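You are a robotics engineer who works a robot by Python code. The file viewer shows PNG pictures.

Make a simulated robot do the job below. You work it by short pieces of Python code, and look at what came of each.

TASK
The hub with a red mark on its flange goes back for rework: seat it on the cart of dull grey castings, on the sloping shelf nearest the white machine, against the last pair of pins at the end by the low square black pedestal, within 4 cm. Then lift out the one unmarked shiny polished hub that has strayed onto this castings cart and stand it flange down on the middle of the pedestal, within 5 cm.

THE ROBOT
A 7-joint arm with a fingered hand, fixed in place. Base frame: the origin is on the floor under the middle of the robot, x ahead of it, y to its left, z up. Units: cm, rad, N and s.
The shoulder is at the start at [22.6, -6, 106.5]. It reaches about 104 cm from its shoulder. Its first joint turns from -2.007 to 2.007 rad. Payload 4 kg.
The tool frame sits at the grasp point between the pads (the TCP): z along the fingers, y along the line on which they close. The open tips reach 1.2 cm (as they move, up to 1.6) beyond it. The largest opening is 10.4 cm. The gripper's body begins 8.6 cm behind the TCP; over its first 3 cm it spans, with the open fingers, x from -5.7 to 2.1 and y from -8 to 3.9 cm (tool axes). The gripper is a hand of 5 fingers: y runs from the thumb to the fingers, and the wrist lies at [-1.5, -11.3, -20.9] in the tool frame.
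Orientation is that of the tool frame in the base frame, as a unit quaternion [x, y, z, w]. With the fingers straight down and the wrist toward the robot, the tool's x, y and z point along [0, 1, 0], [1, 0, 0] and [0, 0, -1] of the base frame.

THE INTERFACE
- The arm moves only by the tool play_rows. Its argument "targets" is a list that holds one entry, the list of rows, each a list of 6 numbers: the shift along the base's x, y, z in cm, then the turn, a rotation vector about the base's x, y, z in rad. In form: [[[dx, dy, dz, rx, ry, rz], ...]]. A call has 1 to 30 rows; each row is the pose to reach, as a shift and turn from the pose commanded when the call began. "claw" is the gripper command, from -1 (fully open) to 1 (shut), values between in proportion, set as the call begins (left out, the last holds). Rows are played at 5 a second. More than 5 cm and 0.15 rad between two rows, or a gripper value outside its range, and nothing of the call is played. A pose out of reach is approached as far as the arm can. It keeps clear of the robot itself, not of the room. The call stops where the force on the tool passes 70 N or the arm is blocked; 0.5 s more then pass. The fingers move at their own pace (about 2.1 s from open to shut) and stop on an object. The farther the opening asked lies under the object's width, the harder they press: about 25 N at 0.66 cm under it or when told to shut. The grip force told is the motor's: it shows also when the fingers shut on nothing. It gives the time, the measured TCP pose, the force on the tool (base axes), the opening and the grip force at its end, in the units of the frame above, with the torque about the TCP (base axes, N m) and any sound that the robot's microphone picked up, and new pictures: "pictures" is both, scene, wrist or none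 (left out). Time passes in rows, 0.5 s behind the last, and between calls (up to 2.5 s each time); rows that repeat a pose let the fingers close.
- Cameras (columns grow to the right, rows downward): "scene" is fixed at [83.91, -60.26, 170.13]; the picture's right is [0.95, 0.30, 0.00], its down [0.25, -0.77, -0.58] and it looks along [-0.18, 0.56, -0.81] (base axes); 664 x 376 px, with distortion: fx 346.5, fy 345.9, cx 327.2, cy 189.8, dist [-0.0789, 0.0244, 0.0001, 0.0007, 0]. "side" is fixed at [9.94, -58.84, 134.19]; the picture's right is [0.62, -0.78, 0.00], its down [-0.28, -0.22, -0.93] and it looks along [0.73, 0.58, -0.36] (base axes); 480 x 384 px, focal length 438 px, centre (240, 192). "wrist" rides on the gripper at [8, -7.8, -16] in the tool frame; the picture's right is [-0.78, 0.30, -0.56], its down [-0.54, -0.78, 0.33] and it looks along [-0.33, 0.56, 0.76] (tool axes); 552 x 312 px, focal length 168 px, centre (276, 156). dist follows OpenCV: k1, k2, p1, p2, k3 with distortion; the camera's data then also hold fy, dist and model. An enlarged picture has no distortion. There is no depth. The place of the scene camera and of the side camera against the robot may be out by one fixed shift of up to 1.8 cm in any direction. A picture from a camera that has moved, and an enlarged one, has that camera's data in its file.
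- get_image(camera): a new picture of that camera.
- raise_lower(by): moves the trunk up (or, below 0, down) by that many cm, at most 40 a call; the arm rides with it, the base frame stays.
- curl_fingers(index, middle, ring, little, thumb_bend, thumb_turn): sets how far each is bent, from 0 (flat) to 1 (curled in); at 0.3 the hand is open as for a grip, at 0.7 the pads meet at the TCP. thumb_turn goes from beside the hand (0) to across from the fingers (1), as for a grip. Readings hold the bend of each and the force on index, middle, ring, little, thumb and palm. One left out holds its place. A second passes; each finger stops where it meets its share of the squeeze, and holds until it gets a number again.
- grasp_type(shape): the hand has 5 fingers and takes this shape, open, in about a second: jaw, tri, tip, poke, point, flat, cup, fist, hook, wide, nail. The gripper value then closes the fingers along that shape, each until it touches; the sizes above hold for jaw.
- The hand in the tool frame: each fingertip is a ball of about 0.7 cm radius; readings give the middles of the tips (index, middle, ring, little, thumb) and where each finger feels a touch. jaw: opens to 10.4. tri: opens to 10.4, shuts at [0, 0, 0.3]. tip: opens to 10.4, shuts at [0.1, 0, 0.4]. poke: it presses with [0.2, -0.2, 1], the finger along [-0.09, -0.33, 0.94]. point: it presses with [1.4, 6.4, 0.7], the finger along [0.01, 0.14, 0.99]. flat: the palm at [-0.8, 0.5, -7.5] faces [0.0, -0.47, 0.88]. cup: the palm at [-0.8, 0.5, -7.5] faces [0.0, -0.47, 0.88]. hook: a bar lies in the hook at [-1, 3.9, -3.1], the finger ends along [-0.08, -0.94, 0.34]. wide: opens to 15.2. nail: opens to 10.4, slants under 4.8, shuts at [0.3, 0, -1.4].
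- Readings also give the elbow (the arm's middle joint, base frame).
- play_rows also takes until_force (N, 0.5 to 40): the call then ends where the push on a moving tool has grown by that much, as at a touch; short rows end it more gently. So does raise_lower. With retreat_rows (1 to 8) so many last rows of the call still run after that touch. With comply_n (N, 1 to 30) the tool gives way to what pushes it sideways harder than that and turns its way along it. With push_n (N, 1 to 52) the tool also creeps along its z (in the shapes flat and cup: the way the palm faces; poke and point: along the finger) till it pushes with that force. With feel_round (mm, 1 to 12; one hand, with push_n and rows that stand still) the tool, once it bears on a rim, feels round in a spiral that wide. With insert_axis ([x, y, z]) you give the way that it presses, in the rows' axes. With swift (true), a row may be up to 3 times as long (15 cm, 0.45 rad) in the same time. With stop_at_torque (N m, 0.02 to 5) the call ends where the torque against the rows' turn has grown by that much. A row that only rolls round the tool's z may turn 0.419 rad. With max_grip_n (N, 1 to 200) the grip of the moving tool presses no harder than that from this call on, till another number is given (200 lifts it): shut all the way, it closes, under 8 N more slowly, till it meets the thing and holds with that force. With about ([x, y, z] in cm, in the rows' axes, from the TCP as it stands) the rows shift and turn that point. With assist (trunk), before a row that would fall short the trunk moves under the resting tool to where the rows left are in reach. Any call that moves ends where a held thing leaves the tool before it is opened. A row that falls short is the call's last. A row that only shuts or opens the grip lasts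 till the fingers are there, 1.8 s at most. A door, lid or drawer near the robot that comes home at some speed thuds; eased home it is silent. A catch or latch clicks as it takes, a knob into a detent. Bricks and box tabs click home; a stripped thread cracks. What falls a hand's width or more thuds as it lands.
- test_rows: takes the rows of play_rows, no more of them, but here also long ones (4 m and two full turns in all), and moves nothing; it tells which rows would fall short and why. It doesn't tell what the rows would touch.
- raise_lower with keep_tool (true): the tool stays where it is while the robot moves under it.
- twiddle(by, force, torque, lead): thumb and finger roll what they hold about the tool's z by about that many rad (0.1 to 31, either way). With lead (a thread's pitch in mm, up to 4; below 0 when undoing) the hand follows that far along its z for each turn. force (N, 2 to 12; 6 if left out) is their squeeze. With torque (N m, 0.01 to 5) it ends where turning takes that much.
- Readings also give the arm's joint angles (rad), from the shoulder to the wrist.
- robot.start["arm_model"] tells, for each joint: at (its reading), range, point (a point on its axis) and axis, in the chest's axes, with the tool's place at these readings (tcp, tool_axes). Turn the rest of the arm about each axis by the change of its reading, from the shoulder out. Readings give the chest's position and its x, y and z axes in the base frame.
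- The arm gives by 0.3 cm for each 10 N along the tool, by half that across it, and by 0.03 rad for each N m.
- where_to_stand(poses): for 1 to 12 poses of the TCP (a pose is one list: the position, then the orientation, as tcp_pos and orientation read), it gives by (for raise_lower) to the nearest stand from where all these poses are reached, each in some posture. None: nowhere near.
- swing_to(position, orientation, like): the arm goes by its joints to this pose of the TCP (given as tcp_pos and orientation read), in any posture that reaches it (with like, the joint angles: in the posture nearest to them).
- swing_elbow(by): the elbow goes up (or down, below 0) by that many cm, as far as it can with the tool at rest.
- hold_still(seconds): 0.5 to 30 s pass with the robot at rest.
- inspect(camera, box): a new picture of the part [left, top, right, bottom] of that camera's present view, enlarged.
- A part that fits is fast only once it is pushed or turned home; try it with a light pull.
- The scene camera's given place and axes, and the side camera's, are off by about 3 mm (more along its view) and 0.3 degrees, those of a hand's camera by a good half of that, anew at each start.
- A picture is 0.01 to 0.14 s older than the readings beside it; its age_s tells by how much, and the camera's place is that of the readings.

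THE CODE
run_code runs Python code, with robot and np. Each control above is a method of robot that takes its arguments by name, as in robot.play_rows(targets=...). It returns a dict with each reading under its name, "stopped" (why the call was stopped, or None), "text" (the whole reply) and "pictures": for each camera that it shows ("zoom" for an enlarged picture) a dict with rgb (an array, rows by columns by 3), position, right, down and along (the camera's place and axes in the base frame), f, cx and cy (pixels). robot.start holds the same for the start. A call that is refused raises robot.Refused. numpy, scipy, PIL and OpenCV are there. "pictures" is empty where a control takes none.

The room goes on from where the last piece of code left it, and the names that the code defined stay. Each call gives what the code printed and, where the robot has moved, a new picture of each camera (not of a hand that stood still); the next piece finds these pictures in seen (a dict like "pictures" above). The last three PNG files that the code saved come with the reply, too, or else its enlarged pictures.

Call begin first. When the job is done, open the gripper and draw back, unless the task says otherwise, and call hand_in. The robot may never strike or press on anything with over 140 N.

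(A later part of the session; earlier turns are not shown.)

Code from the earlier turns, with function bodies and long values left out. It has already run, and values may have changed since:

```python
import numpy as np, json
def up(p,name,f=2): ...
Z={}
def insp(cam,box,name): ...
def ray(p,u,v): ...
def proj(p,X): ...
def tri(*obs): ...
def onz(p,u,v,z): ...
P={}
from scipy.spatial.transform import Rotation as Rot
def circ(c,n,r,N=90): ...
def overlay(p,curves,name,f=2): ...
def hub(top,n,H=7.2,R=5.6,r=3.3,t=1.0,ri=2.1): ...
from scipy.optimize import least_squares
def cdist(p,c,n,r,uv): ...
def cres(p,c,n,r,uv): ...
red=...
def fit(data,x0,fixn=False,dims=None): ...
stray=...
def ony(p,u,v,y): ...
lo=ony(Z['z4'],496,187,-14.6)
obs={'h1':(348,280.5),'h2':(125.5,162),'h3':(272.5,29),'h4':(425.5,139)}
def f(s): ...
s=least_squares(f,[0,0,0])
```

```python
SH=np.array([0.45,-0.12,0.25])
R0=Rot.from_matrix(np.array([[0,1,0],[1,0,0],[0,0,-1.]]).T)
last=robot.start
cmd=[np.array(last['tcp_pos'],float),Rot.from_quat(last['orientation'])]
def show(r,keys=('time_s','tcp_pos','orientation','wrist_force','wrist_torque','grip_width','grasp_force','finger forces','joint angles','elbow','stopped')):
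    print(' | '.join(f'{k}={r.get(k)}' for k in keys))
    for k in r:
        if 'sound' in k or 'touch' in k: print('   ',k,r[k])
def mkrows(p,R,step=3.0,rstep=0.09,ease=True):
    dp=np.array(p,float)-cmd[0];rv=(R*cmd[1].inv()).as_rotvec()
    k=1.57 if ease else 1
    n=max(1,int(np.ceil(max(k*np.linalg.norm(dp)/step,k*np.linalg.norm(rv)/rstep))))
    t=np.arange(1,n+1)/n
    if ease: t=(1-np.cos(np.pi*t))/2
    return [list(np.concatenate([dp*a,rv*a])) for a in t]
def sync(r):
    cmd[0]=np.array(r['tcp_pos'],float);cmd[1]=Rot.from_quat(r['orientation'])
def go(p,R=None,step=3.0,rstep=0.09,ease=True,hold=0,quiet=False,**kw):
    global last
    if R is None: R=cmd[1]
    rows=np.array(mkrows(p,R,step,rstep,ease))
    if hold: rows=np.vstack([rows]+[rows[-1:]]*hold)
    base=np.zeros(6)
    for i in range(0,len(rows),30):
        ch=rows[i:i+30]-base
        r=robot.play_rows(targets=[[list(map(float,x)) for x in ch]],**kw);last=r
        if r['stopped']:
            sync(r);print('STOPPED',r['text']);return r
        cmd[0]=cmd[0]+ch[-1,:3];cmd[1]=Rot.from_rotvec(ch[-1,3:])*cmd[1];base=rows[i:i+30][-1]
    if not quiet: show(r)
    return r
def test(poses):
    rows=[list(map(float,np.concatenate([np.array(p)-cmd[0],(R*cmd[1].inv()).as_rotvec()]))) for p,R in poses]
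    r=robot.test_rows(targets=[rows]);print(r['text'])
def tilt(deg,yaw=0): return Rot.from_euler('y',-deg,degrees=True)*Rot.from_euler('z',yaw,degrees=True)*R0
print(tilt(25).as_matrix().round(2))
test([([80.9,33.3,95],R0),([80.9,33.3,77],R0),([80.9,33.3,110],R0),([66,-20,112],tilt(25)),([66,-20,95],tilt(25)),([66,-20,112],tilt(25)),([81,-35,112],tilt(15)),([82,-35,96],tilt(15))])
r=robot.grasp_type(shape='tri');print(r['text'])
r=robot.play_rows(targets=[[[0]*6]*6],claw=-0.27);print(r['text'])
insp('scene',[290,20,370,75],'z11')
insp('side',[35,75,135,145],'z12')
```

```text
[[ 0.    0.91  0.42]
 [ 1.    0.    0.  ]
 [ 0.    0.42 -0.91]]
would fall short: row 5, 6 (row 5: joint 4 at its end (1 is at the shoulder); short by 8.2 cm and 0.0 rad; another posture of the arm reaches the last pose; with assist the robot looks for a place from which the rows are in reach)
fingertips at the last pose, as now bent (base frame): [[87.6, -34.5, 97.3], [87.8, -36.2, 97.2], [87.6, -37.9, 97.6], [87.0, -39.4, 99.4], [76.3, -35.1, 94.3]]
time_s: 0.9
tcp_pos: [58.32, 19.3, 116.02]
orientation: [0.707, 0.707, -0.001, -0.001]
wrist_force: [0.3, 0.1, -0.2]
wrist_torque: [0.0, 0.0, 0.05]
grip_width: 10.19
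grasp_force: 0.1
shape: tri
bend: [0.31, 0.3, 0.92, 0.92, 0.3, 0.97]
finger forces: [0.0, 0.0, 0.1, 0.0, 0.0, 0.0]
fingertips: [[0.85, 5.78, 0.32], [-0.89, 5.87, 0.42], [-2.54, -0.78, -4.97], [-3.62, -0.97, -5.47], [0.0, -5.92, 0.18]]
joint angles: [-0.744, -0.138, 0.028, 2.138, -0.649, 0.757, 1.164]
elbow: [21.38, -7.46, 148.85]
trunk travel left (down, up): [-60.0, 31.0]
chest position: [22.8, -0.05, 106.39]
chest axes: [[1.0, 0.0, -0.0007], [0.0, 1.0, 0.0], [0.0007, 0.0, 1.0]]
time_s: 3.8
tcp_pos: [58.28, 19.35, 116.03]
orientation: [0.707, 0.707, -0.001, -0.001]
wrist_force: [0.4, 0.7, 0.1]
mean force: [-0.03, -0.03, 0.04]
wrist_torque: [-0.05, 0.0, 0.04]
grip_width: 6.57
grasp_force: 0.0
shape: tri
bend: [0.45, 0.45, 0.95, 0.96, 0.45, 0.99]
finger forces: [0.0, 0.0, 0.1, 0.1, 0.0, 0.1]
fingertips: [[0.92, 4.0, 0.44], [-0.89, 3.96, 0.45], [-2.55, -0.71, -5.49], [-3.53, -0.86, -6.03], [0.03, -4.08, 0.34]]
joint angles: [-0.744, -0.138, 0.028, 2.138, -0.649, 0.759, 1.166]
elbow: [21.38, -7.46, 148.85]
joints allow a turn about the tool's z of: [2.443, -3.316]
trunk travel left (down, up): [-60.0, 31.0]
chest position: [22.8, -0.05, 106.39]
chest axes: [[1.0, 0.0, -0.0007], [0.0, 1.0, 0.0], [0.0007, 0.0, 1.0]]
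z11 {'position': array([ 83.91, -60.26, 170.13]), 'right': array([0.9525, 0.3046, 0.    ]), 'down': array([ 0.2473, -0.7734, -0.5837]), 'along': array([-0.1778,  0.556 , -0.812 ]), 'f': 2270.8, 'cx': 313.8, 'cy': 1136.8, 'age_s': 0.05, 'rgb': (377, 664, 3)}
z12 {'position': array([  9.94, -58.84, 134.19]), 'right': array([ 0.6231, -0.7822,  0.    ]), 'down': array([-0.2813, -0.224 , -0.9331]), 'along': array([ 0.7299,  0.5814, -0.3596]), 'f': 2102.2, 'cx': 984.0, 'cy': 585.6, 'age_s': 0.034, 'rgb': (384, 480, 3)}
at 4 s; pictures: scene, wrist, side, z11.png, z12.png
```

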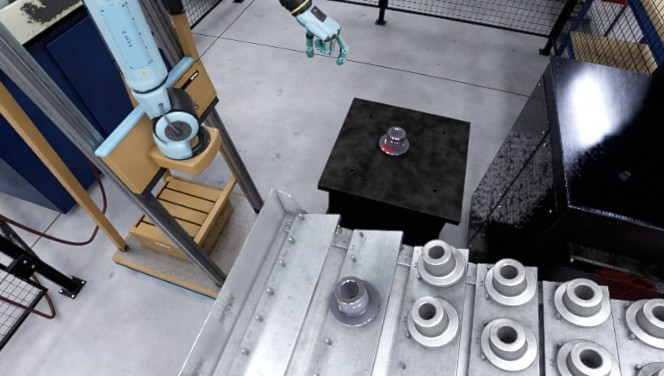

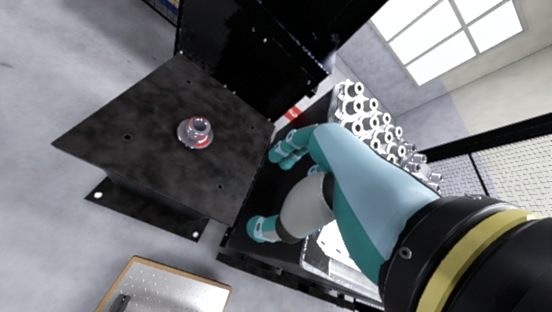

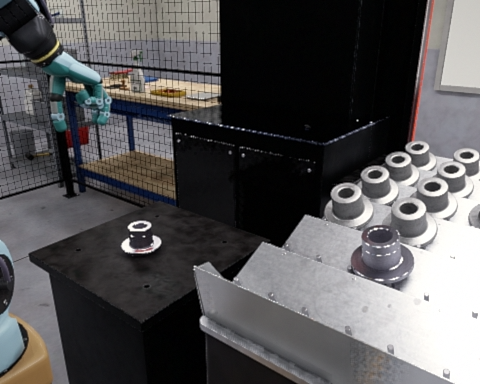

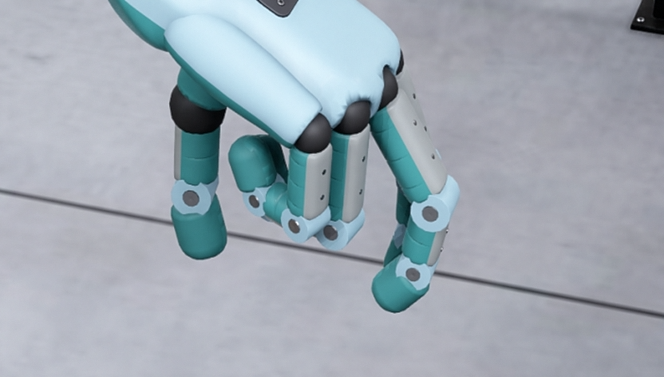

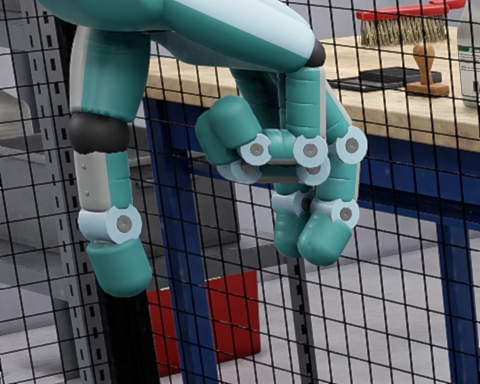

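```python
r=robot.grasp_type(shape='jaw');show(r)
AM=robot.start['arm_model']
def fk(q,dz=0):
    T=np.eye(4);pts=[]
    for i in range(7):
        p=np.array(AM['point'][i]);a=np.array(AM['axis'][i]);a=a/np.linalg.norm(a)
        pts.append((T@np.r_[p,1])[:3])
        Rm=Rot.from_rotvec(a*(q[i]-AM['at'][i])).as_matrix();M=np.eye(4);M[:3,:3]=Rm;M[:3,3]=p-Rm@p;T=T@M
    ch=np.array([22.8,-0.04,106.39+dz])
    return (T@np.r_[AM['tcp'],1])[:3]+ch,Rot.from_matrix(T[:3,:3]@np.array(AM['tool_axes']).T),np.array(pts)+ch
lo_,hi_=np.array(AM['range']).T
def ik(p,R,dz,q0):
    q0=np.array(q0)
    def f(q):
        a,b,_=fk(q,dz);return np.r_[a-p,30*(b*R.inv()).as_rotvec(),0.15*(q-q0)]
    s=least_squares(f,np.clip(q0,lo_+.01,hi_-.01),bounds=(lo_,hi_));return s.x,np.linalg.norm(s.fun[:6])
q0=np.array(AM['at'])
for dz in (-40,-30,-20,-10,0,15,30):
    print('dz',dz)
    for nm,(p,R) in {'pick':([80.9,33.3,77],R0),'over':([66,-20,112],tilt(25)),'seat':([66,-20,95],tilt(25)),'stray':([82,-35,96],tilt(15))}.items():
        q,e=ik(np.array(p),R,dz,q0);_,_,pts=fk(q,dz);print('  ',nm,q.round(2),round(e,2),'elbow',pts[3].round(0),'wrist',pts[5].round(0))
def pose(p,R): return list(map(float,p))+list(map(float,R.as_quat()))
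print(robot.where_to_stand(poses=[pose([80.9,33.3,77],R0),pose([66,-20,112],tilt(25)),pose([66,-20,95],tilt(25)),pose([82,-35,96],tilt(15))])['text'])
```

```text
time_s=4.7 | tcp_pos=[58.32, 19.31, 116.01] | orientation=[0.706, 0.708, -0.001, -0.001] | wrist_force=[0.7, -0.9, 0.0] | wrist_torque=[0.0, -0.02, 0.0] | grip_width=9.69 | grasp_force=0.0 | finger forces=[0.0, 0.1, 0.0, 0.0, 0.0, 0.0] | joint angles=[-0.744, -0.14, 0.028, 2.138, -0.648, 0.759, 1.164] | elbow=[20.98, -7.39, 148.93] | stopped=None
dz -40
   pick [-0.64  0.47  0.06  1.33 -0.55  0.89  0.94] 0.0 elbow [ 41.   8. 102.] wrist [70. 32. 98.]
   over [-0.49 -0.31 -0.67  1.41  0.05  0.92 -0.27] 0.0 elbow [ 15. -13. 108.] wrist [ 47. -22. 126.]
   seat [ 0.34 -0.31 -0.16  1.96  0.74  0.63 -0.93] 0.03 elbow [ 14.  -4. 108.] wrist [ 47. -22. 109.]
   stray [ 0.64  0.28  0.03  1.21  0.59  0.94 -0.79] 0.0 elbow [ 35. -15. 106.] wrist [ 66. -37. 113.]
dz -30
   pick [-0.67  0.53  0.02  1.51 -0.65  0.69  1.11] 0.0 elbow [ 42.   9. 111.] wrist [70. 32. 98.]
   over [ 0.08 -0.31 -0.33  1.75  0.45  0.72 -0.64] 0.01 elbow [ 13.  -7. 118.] wrist [ 47. -22. 126.]
   seat [ 0.05 -0.31 -0.4   2.2   0.97  0.39 -1.25] 0.02 elbow [ 13.  -7. 118.] wrist [ 47. -22. 109.]
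   stray [-1.95 -0.31 -2.4   1.52  0.38  0.61 -0.78] 0.5 elbow [ 31. -20. 116.] wrist [ 65. -36. 113.]
dz -20
   pick [-0.74  0.64 -0.08  1.61 -0.77  0.5   1.3 ] 0.0 elbow [ 44.  13. 118.] wrist [70. 32. 98.]
   over [ 0.33 -0.31 -0.17  2.03  0.82  0.57 -1.03] 0.03 elbow [ 14.  -4. 128.] wrist [ 47. -22. 126.]
   seat [-0.49 -0.31 -0.89  2.4  -1.3  -0.21  0.9 ] 0.0 elbow [ 15. -14. 128.] wrist [ 47. -22. 109.]
   stray [-1.95 -0.31 -2.44  1.77  0.69  0.39 -1.13] 2.27 elbow [ 31. -20. 126.] wrist [ 63. -35. 114.]
dz -10
   pick [-0.86  0.8  -0.26  1.65 -0.83  0.3   1.47] 0.0 elbow [ 45.  18. 123.] wrist [70. 32. 98.]
   over [ 0.05 -0.29 -0.42  2.27 -1.96 -0.36  1.65] 0.01 elbow [ 14.  -7. 138.] wrist [ 47. -22. 126.]
   seat [-0.05  0.03 -0.62  2.55 -0.92 -0.67  0.52] 0.0 elbow [ 27.  -8. 139.] wrist [ 47. -22. 109.]
   stray [-1.95 -0.31 -2.47  1.99 -1.83 -0.26  1.34] 6.28 elbow [ 31. -20. 136.] wrist [ 60. -33. 116.]
dz 0
   pick [-1.    1.02 -0.48  1.63 -0.61  0.1   1.43] 0.0 elbow [ 45.  25. 126.] wrist [70. 32. 98.]
   over [-0.33 -0.19 -0.81  2.45 -1.14 -0.37  0.75] 0.0 elbow [ 18. -11. 149.] wrist [ 47. -22. 126.]
   seat [ 0.24  0.35 -0.37  2.57 -0.76 -0.95  0.31] 1.62 elbow [ 40. -12. 145.] wrist [ 48. -23. 110.]
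   stray [ 0.41  0.58 -0.26  1.9  -1.3  -0.61  0.93] 0.0 elbow [ 46. -18. 140.] wrist [ 66. -37. 113.]
dz 15
   pick [-1.05  1.36 -0.57  1.48 -0.35 -0.03  1.38] 0.0 elbow [ 45.  30. 127.] wrist [70. 32. 98.]
   over [ 0.2   0.29 -0.42  2.57 -0.79 -0.9   0.36] 1.39 elbow [ 38. -11. 161.] wrist [ 48. -23. 127.]
   seat [ 0.2   0.9  -0.38  2.55 -0.52 -1.46  0.14] 0.0 elbow [ 57. -14. 145.] wrist [ 47. -22. 109.]
   stray [ 0.42  0.87 -0.25  1.9  -0.93 -0.75  0.55] 0.0 elbow [ 54. -21. 146.] wrist [ 66. -37. 113.]
dz 30
   pick [-1.04  1.71 -0.61  1.15 -0.28 -0.01  1.5 ] 0.0 elbow [ 46.  29. 127.] wrist [70. 32. 98.]
   over [ 0.21  0.83 -0.38  2.57 -0.55 -1.4   0.14] 0.26 elbow [ 55. -15. 162.] wrist [ 47. -22. 126.]
   seat [ 0.14  1.36 -0.36  2.32 -0.35 -1.68  0.18] 0.0 elbow [ 64. -13. 142.] wrist [ 47. -22. 109.]
   stray [ 0.4   1.2  -0.27  1.75 -0.74 -0.89  0.41] 0.0 elbow [ 60. -23. 148.] wrist [ 66. -37. 113.]
by: 10.0
at 7 s; pictures: scene, wrist, side
```

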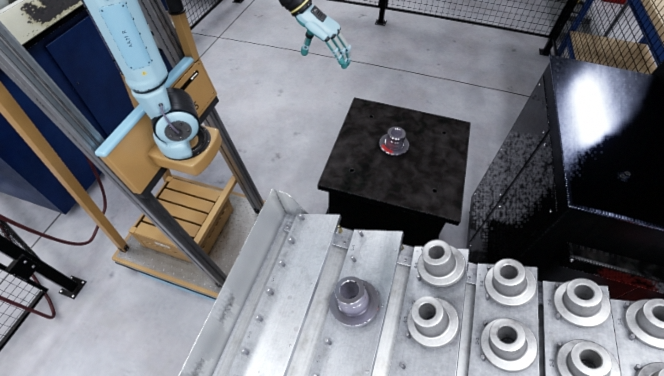

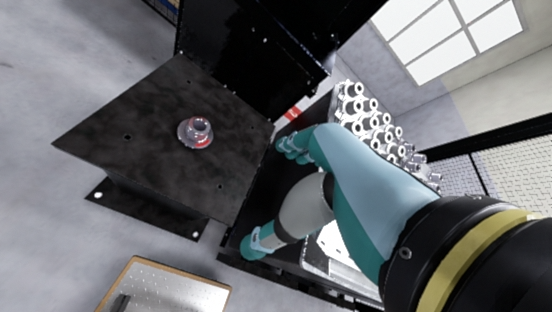

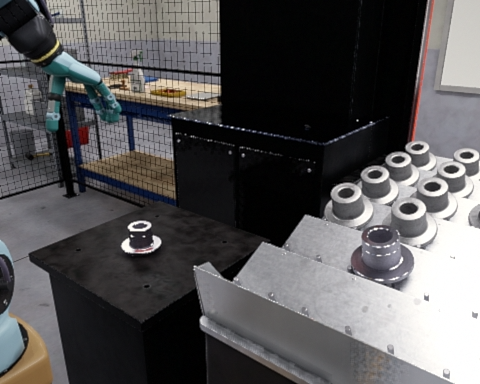

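```python
for dz in (20,30):
  for yaw in (0,20,35):
    print('dz',dz,'yaw',yaw)
    q=np.array([.2,.9,-.38,2.3,-.5,-1.4,.14])
    for nm,(p,R) in {'over':([66,-20,107],tilt(0,yaw)),'pre':([65,-20,101],tilt(25,yaw)),'seat':([66,-20,95],tilt(25,yaw)),'out':([62,-20,106],tilt(25,yaw))}.items():
        q,e=ik(np.array(p),R,dz,q);_,_,pts=fk(q,dz);print('  ',nm,q.round(2),round(e,2),'elbow',pts[3].round(0),'wrist',pts[5].round(0))
go([76,25,105],R0,claw=-1)
r=robot.raise_lower(by=28);show(r);sync(r);print(r['chest position'],r['trunk travel left (down, up)'])
insp('scene',[0,0,180,130],'z13')
```

```text
dz 20 yaw 0
   over [ 0.15  0.46 -0.34  2.43 -0.87 -0.52  0.51] 0.0 elbow [ 45. -11. 163.] wrist [ 55. -22. 128.]
   pre [ 0.33  0.85 -0.27  2.57 -0.56 -1.4   0.05] 0.64 elbow [ 55. -18. 152.] wrist [ 46. -22. 115.]
   seat [ 0.34  1.03 -0.22  2.49 -0.49 -1.49  0.  ] 0.0 elbow [ 59. -20. 145.] wrist [ 47. -22. 109.]
   out [ 1.08  0.71  0.43  2.57 -0.64 -0.94 -0.27] 3.96 elbow [ 38. -32. 156.] wrist [ 46. -25. 120.]
dz 20 yaw 20
   over [ 0.01  0.55 -0.6   2.35 -1.33 -0.78  0.64] 0.0 elbow [ 48.  -9. 161.] wrist [ 56. -25. 128.]
   pre [ 0.19  0.89 -0.51  2.51 -0.85 -1.47 -0.03] 0.0 elbow [ 57. -15. 151.] wrist [ 47. -25. 116.]
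   seat [ 0.21  1.06 -0.44  2.42 -0.76 -1.53 -0.07] 0.0 elbow [ 60. -16. 144.] wrist [ 48. -25. 110.]
   out [ 0.23  0.73 -0.56  2.57 -1.   -1.39  0.01] 1.25 elbow [ 52. -15. 156.] wrist [ 45. -26. 121.]
dz 20 yaw 35
   over [-0.08  0.65 -0.77  2.28 -1.53 -1.    0.61] 0.0 elbow [ 51.  -6. 158.] wrist [ 58. -28. 128.]
   pre [ 0.11  0.92 -0.64  2.44 -1.04 -1.5  -0.1 ] 0.0 elbow [ 58. -12. 150.] wrist [ 49. -28. 116.]
   seat [ 0.14  1.08 -0.56  2.36 -0.94 -1.55 -0.15] 0.0 elbow [ 61. -14. 144.] wrist [ 50. -28. 110.]
   out [ 0.1   0.78 -0.74  2.54 -1.16 -1.48 -0.09] 0.0 elbow [ 54. -12. 155.] wrist [ 46. -28. 121.]
dz 30 yaw 0
   over [ 0.11  0.77 -0.38  2.41 -0.65 -0.78  0.35] 0.0 elbow [ 55. -11. 164.] wrist [ 55. -22. 128.]
   pre [ 0.28  1.17 -0.28  2.45 -0.46 -1.6   0.04] 0.0 elbow [ 61. -18. 149.] wrist [ 46. -22. 115.]
   seat [ 0.29  1.32 -0.24  2.32 -0.41 -1.61  0.03] 0.0 elbow [ 63. -19. 143.] wrist [ 47. -22. 109.]
   out [ 0.31  1.06 -0.32  2.57 -0.55 -1.61  0.02] 0.53 elbow [ 59. -19. 154.] wrist [ 43. -22. 120.]
dz 30 yaw 20
   over [ 0.09  0.82 -0.5   2.33 -1.05 -0.9   0.38] 0.0 elbow [ 56. -11. 163.] wrist [ 56. -25. 128.]
   pre [ 0.27  1.16 -0.38  2.38 -0.74 -1.57 -0.14] 0.0 elbow [ 61. -18. 150.] wrist [ 47. -25. 116.]
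   seat [ 0.28  1.3  -0.33  2.26 -0.68 -1.58 -0.16] 0.0 elbow [ 63. -19. 144.] wrist [ 48. -25. 110.]
   out [ 0.28  1.05 -0.45  2.51 -0.82 -1.59 -0.16] 0.0 elbow [ 59. -18. 154.] wrist [ 44. -25. 121.]
dz 30 yaw 35
   over [ 0.03  0.88 -0.62  2.25 -1.29 -1.04  0.37] 0.0 elbow [ 57.  -9. 161.] wrist [ 58. -28. 128.]
   pre [ 0.21  1.17 -0.48  2.33 -0.91 -1.56 -0.24] 0.0 elbow [ 62. -16. 150.] wrist [ 49. -28. 116.]
   seat [ 0.23  1.3  -0.42  2.21 -0.85 -1.56 -0.26] 0.0 elbow [ 63. -17. 144.] wrist [ 50. -28. 110.]
   out [ 0.21  1.06 -0.56  2.45 -1.01 -1.58 -0.25] 0.0 elbow [ 60. -16. 154.] wrist [ 46. -28. 121.]
time_s=11.9 | tcp_pos=[75.93, 24.89, 105.0] | orientation=[0.707, 0.707, -0.001, -0.001] | wrist_force=[-0.3, 0.0, -0.3] | wrist_torque=[0.0, 0.02, 0.03] | grip_width=9.7 | grasp_force=0.0 | finger forces=[0.0, 0.0, 0.0, 0.0, 0.0, 0.0] | joint angles=[-0.641, 0.353, -0.037, 1.843, -0.744, 0.515, 1.187] | elbow=[37.57, 5.01, 144.73] | stopped=None
time_s=15.9 | tcp_pos=[75.93, 24.96, 132.84] | orientation=[0.706, 0.708, -0.001, -0.001] | wrist_force=[0.4, -0.2, 0.4] | wrist_torque=[0.01, -0.01, 0.01] | grip_width=9.7 | grasp_force=0.1 | finger forces=[0.1, 0.1, 0.0, 0.0, 0.1, 0.0] | joint angles=[-0.686, 0.445, -0.168, 1.705, -0.545, 0.497, 0.969] | elbow=[34.79, 7.28, 170.98] | stopped=None
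[17.58, 0.15, 134.29] [-88.0, 3.0]
z13 {'position': array([ 83.91, -60.26, 170.13]), 'right': array([0.9525, 0.3046, 0.    ]), 'down': array([ 0.2473, -0.7734, -0.5837]), 'along': array([-0.1778,  0.556 , -0.812 ]), 'f': 917.7, 'cx': 953.7, 'cy': 538.0, 'age_s': 0.069, 'rgb': (377, 664, 3)}
at 17 s; pictures: scene, wrist, side, z13.png
```

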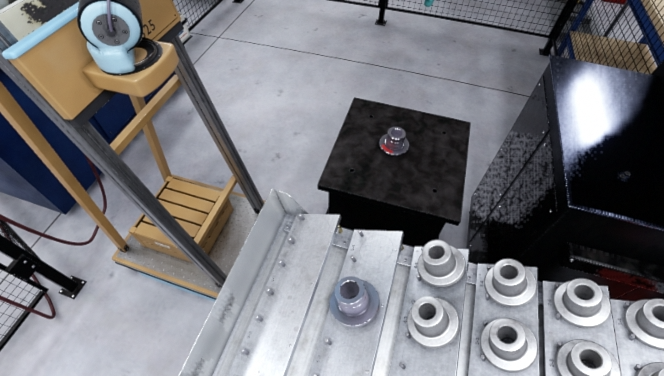

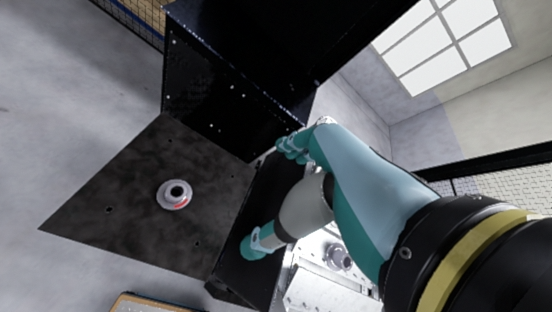

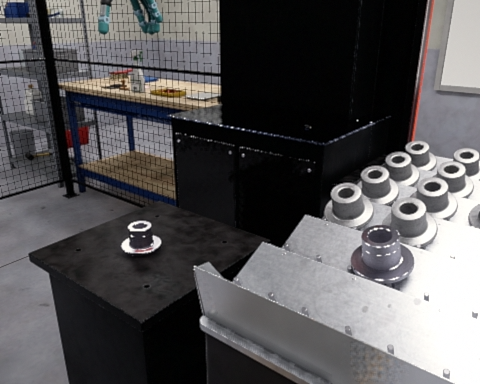

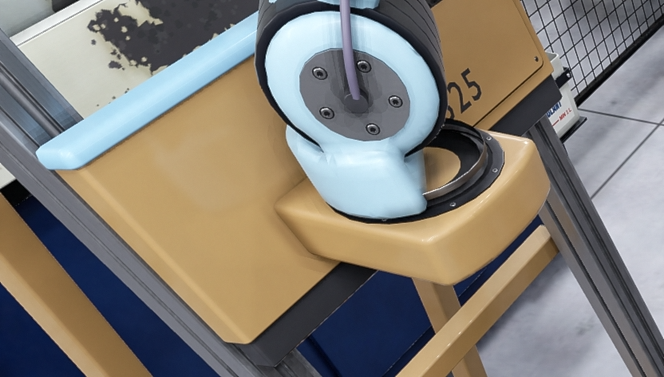

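```python
print(last['chest axes'])
def snap(cam,name,f=2):
    r=robot.get_image(camera=cam);p=r['pictures'][cam];Z[name]=p;up(p,name+'.png',f);return p
test([([82,-20,128],tilt(0,-45)),([82,-20,128],tilt(0,-110))])
go([82,-20,128],tilt(0,-45),step=4,rstep=.12)
snap('wrist','s1')
```

```text
[[1.0, 0.0, -0.0009], [0.0, 1.0, -0.0003], [0.0009, 0.0003, 1.0]]
every row is in reach
fingertips at the last pose, as now bent (base frame): [[80.6, -25.8, 128.0], [79.0, -25.2, 127.9], [77.4, -24.6, 128.2], [76.0, -23.9, 130.2], [84.1, -14.5, 128.1]]
time_s=22.8 | tcp_pos=[82.15, -20.06, 128.15] | orientation=[0.924, 0.382, -0.001, 0.003] | wrist_force=[-0.1, -0.4, -0.4] | wrist_torque=[0.01, 0.01, 0.03] | grip_width=9.7 | grasp_force=0.1 | finger forces=[0.1, 0.1, 0.0, 0.0, 0.1, 0.0] | joint angles=[-0.206, 0.538, -0.449, 1.747, -0.41, 0.403, 1.0] | elbow=[42.07, -2.52, 168.84] | stopped=None
at 23 s; pictures: scene, wrist, side, s1.png
```

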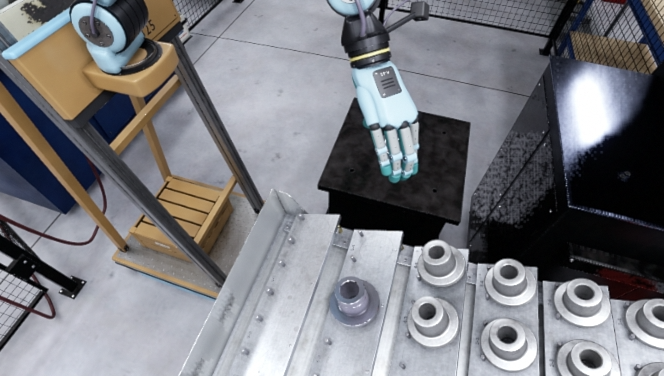

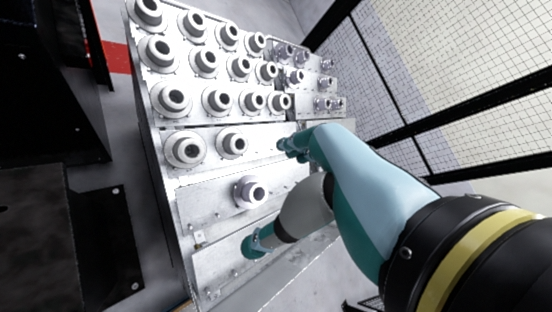

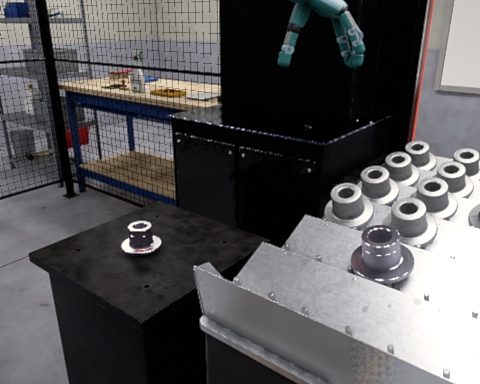

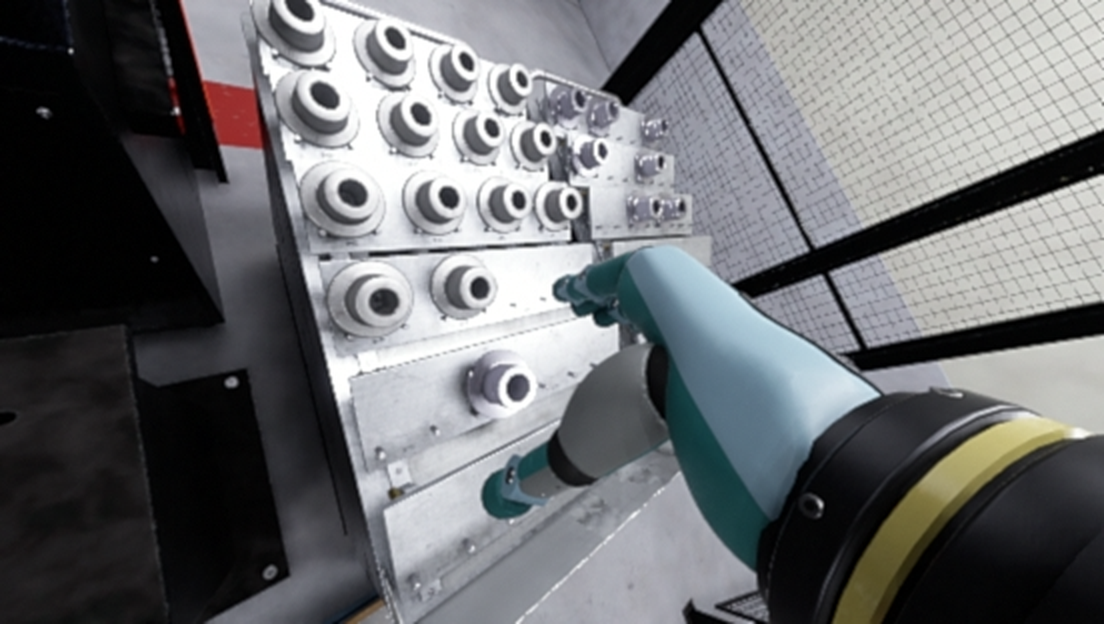

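```python
insp('wrist',[170,160,300,312],'w2')
insp('wrist',[120,0,360,175],'w3')
go([82,-20,128],tilt(0,-115),step=4,rstep=.14)
snap('wrist','s2')
```

```text
w2 {'position': array([ 82.17,  -9.03, 144.18]), 'right': array([-0.3429, -0.7553,  0.5586]), 'down': array([-0.9266,  0.1743, -0.333 ]), 'along': array([ 0.1542, -0.6318, -0.7597]), 'f': 344.1, 'cx': 360.2, 'cy': -8.2, 'age_s': 0.019, 'rgb': (312, 552, 3)}
w3 {'position': array([ 82.17,  -9.03, 144.18]), 'right': array([-0.3429, -0.7553,  0.5586]), 'down': array([-0.9266,  0.1742, -0.333 ]), 'along': array([ 0.1542, -0.6318, -0.7597]), 'f': 298.8, 'cx': 340.2, 'cy': 278.1, 'age_s': 0.021, 'rgb': (312, 552, 3)}
time_s=29.4 | tcp_pos=[82.12, -19.92, 128.18] | orientation=[0.976, -0.217, 0.001, 0.004] | wrist_force=[0.1, 0.1, 0.2] | wrist_torque=[0.0, 0.01, 0.0] | grip_width=9.7 | grasp_force=0.0 | finger forces=[0.0, 0.0, 0.0, 0.0, 0.0, 0.0] | joint angles=[-0.339, 0.876, -0.716, 1.257, -0.11, 1.307, 1.833] | elbow=[50.85, 3.11, 159.3] | stopped=None
at 30 s; pictures: scene, wrist, side, w2.png, w3.png, s2.png
```

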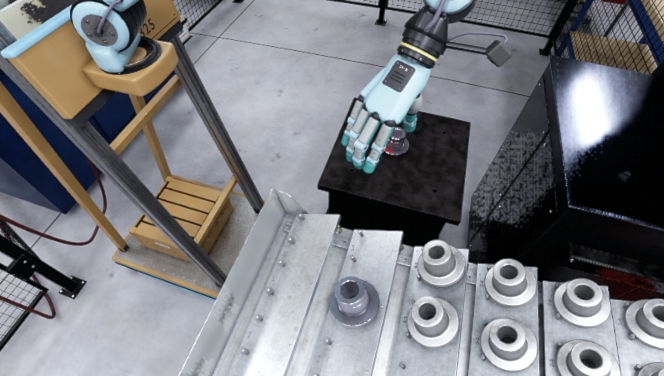

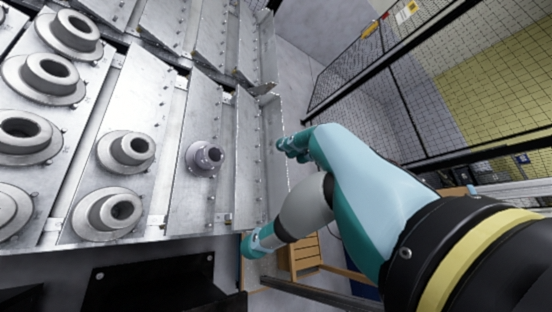

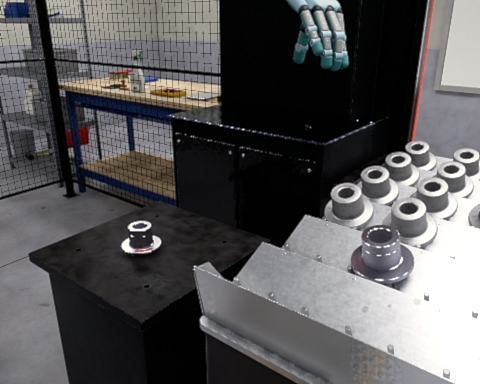

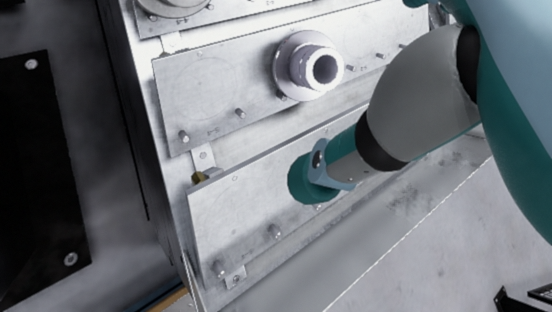

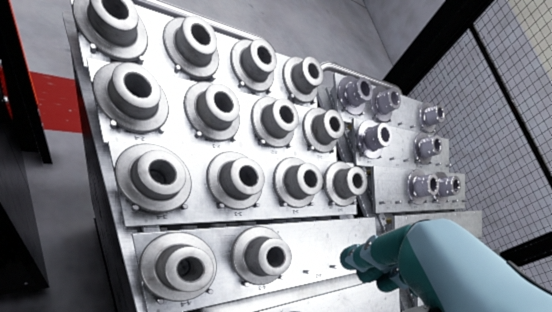

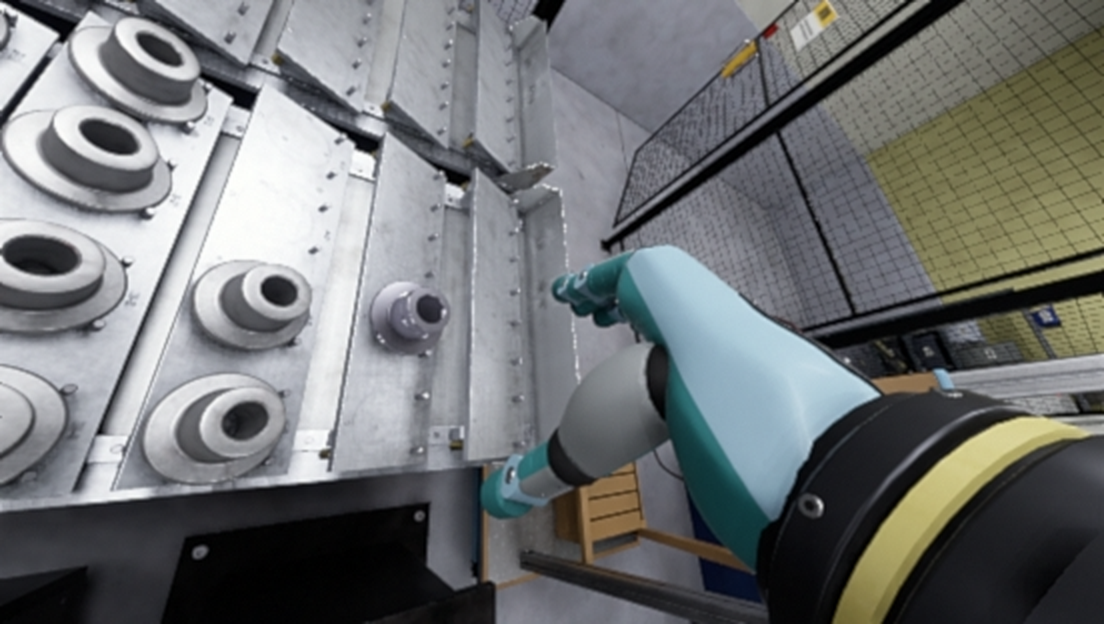

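```python
insp('wrist',[170,130,280,245],'w4')
pp=[P[k]+SH for k in('p1','p2','p3','q1','q2','corner6','screw6')]+[np.array([80.68,-34.68,98.69])+SH]
overlay(Z['w4'],[x[None] for x in pp],'a.png',2)
overlay(Z['w2'],[x[None] for x in pp],'b.png',2)
```

```text
w4 {'position': array([ 92.62, -16.41, 144.27]), 'right': array([-0.8287,  0.0663,  0.5558]), 'down': array([-0.155 ,  0.927 , -0.3416]), 'along': array([-0.5378, -0.3692, -0.7579]), 'f': 454.8, 'cx': 414.4, 'cy': 70.5, 'age_s': 0.027, 'rgb': (312, 552, 3)}
at 32 s; pictures: w4.png, a.png, b.png
```

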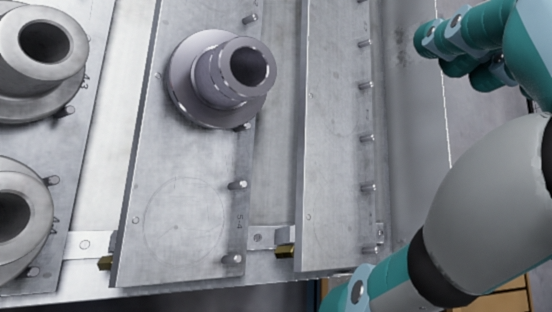

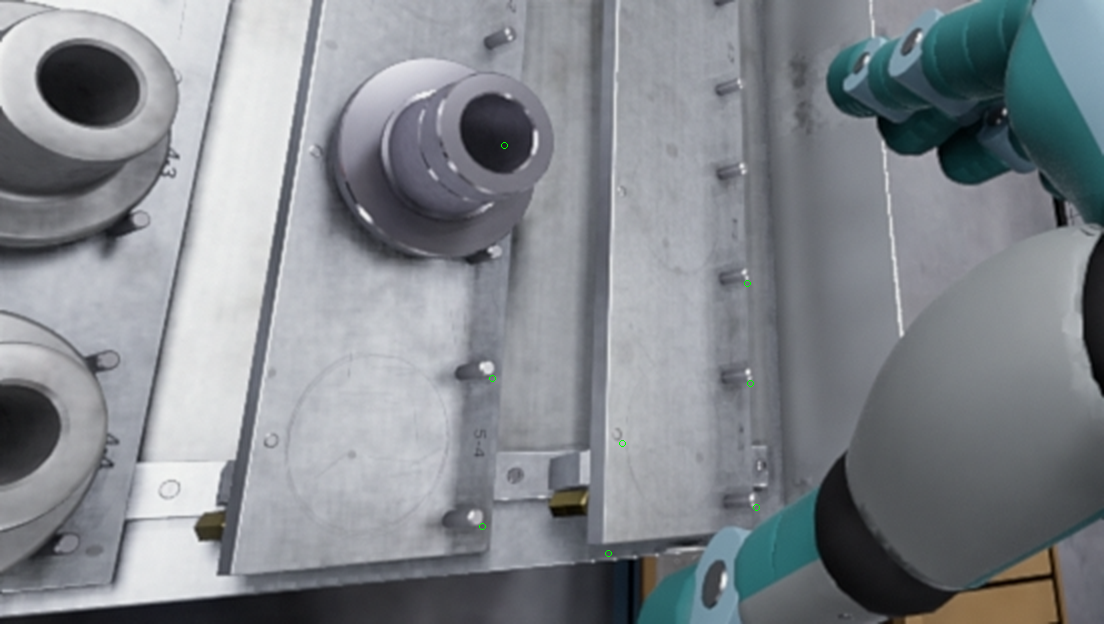

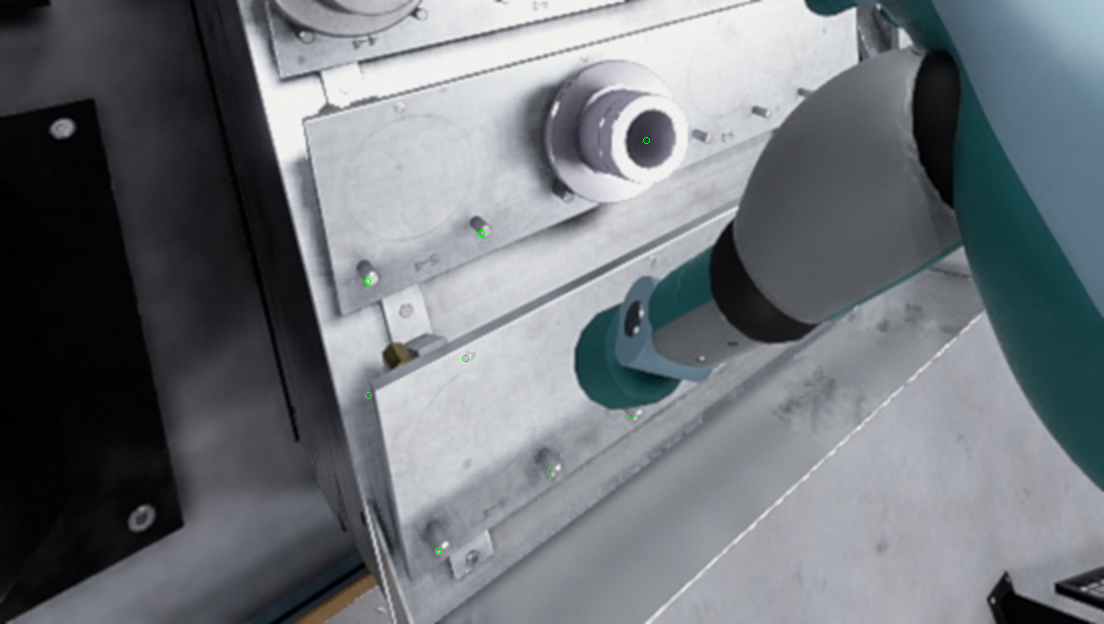

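```python
P['stray']=np.array([80.68,-34.68,98.69])
ks=('p1','p2','p3','q1','q2','corner6','screw6','stray')
o4=np.array([(752,499),(746,375),(743,276),(476,516),(487,368),(603,543),(617,434),(497,132)])/2
o2=np.array([(443,544),(556,467),(637,412),(371,277),(486,229),(375,389),(469,356),(651,138)])/2
X=np.array([P[k] for k in ks])
s=least_squares(lambda s:np.r_[(proj(Z['w4'],X+s)-o4).ravel(),(proj(Z['w2'],X+s)-o2).ravel()],[0,0,0]);print(s.x,s.fun.round(1))
for k,a,b in zip(ks,o4,o2): print(k,tri((Z['w4'],*a),(Z['w2'],*b)),P[k])
# wear ring on shelf 5 and the shelf plane
print('low corner5',tri((Z['w4'],487/2,549/2),(Z['w2'],342/2,315/2)),'high corner5',tri((Z['w4'],232/2,574/2),(Z['w2'],306/2,122/2)),'screw5',tri((Z['w4'],271/2,440/2),(Z['w2'],400/2,108/2)))
test([([82,-20,128],tilt(0,-45)),([81,10,120],tilt(0,0)),([80.9,33.3,95],tilt(0,10)),([80.9,33.3,77],tilt(0,10)),([80.9,33.3,108],tilt(0,10)),([68,-20,108],tilt(10,10)),([66,-20,101],tilt(25,10)),([66,-20,95],tilt(25,10)),([62,-20,106],tilt(25,10))])
```

```text
[ 0.62806956 -0.59122368  0.08047481] [ 0.4  0.3  0.2  0.5  0.5  0.4  1.3  0.7  1.1  1.2  0.7  0.6  0.9  0.5
  1.7  2.7  0.9 -1.5 -0.6 -1.7 -0.8 -1.1  1.5 -0.9  0.3 -0.   0.6 -0.9
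  1.  -2.  -0.8 -0.6]
p1 (array([ 62.46, -16.95,  90.67]), [0.03, 0.03]) [ 62.26 -16.34  91.48]
p2 (array([ 62.45, -24.66,  90.49]), [0.05, 0.05]) [ 62.36 -23.82  91.35]
p3 (array([ 62.53, -31.28,  90.7 ]), [0.08, 0.08]) [ 62.34 -30.35  91.43]
q1 (array([ 79.11, -16.98,  90.4 ]), [0.06, 0.06]) [ 78.6  -16.35  91.51]
q2 (array([ 79.19, -24.64,  90.87]), [0.03, 0.03]) [ 78.6  -23.84  91.55]
corner6 (array([ 73.12, -15.22,  93.28]), [0.02, 0.02]) [ 72.69 -14.6   93.95]
screw6 (array([ 72.13, -20.87,  92.48]), [0.02, 0.02]) [ 71.95 -20.11  93.82]
stray (array([ 81.18, -36.1 ,  97.48]), [0.01, 0.01]) [ 80.68 -34.68  98.69]
low corner5 (array([ 77.29, -15.29,  86.24]), [0.0, 0.0]) high corner5 (array([ 89.89, -15.28,  92.78]), [0.02, 0.02]) screw5 (array([ 89.17, -20.91,  92.55]), [0.01, 0.01])
every row is in reach
fingertips at the last pose, as now bent (base frame): [[67.3, -18.4, 108.4], [67.6, -20.1, 108.4], [67.8, -21.8, 108.8], [67.0, -23.3, 110.7], [56.8, -21.1, 103.7]]
at 34 s; pictures: scene, wrist, side
```

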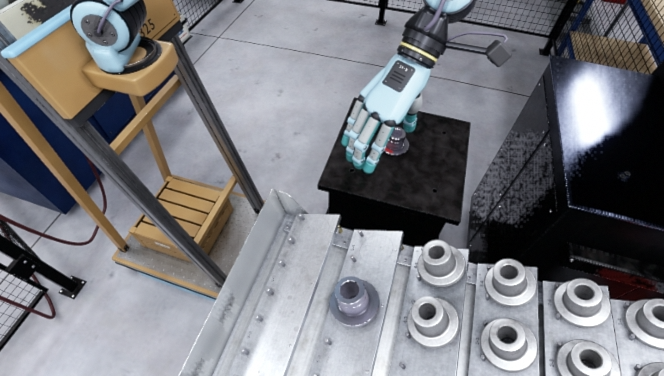

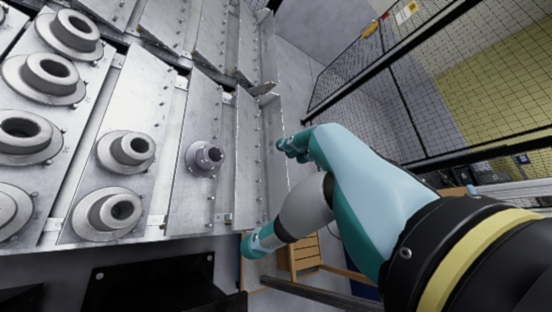

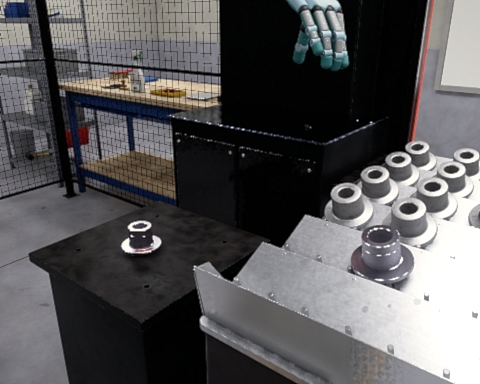

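```python
SH=np.array([0.55,-0.4,0.12])
go([82,-15,128],tilt(0,-40),step=4.5,rstep=.14,quiet=True)
go([81,15,118],tilt(0,10),step=4.5,rstep=.14)
go([80.9,33.2,92],tilt(0,10),step=4,claw=-1,hold=2)
p=snap('wrist','s3')
print(proj(p,P['red']+SH))
u,v=proj(p,P['red']+SH)[0]
insp('wrist',[int(u-60),int(v-45),int(u+60),int(v+45)],'w5')
overlay(Z['w5'],hub(P['red']+SH,[0,0,1],H=6.6,r=3.23,ri=2.17),'a.png',2)
```

```text
time_s=42.8 | tcp_pos=[81.16, 14.9, 118.24] | orientation=[0.643, 0.766, 0.002, 0.002] | wrist_force=[-0.3, 0.6, 0.3] | wrist_torque=[0.0, 0.01, -0.01] | grip_width=9.7 | grasp_force=0.0 | finger forces=[0.1, 0.0, 0.1, 0.0, 0.0, 0.1] | joint angles=[-0.422, 0.646, -0.134, 1.822, -0.593, 0.04, 0.754] | elbow=[43.96, 5.3, 165.88] | stopped=None
time_s=46.7 | tcp_pos=[80.88, 33.19, 92.34] | orientation=[0.643, 0.765, 0.002, 0.002] | wrist_force=[0.5, -0.3, -1.0] | wrist_torque=[0.0, -0.04, 0.02] | grip_width=9.7 | grasp_force=0.1 | finger forces=[0.0, 0.0, 0.1, 0.0, 0.0, 0.0] | joint angles=[-0.866, 1.302, -0.424, 1.384, -0.239, -0.056, 0.929] | elbow=[46.07, 24.93, 141.9] | stopped=None
[[235.31159643 201.30485069]]
w5 {'position': array([ 71.86,  39.56, 108.34]), 'right': array([ 0.4218, -0.7135,  0.5594]), 'down': array([-0.6726, -0.66  , -0.3347]), 'along': array([ 0.6081, -0.235 , -0.7583]), 'f': 581.1, 'cx': 418.1, 'cy': 0.0, 'age_s': 0.027, 'rgb': (312, 552, 3)}
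at 48 s; pictures: scene, wrist, side, s3.png, w5.png, a.png
```

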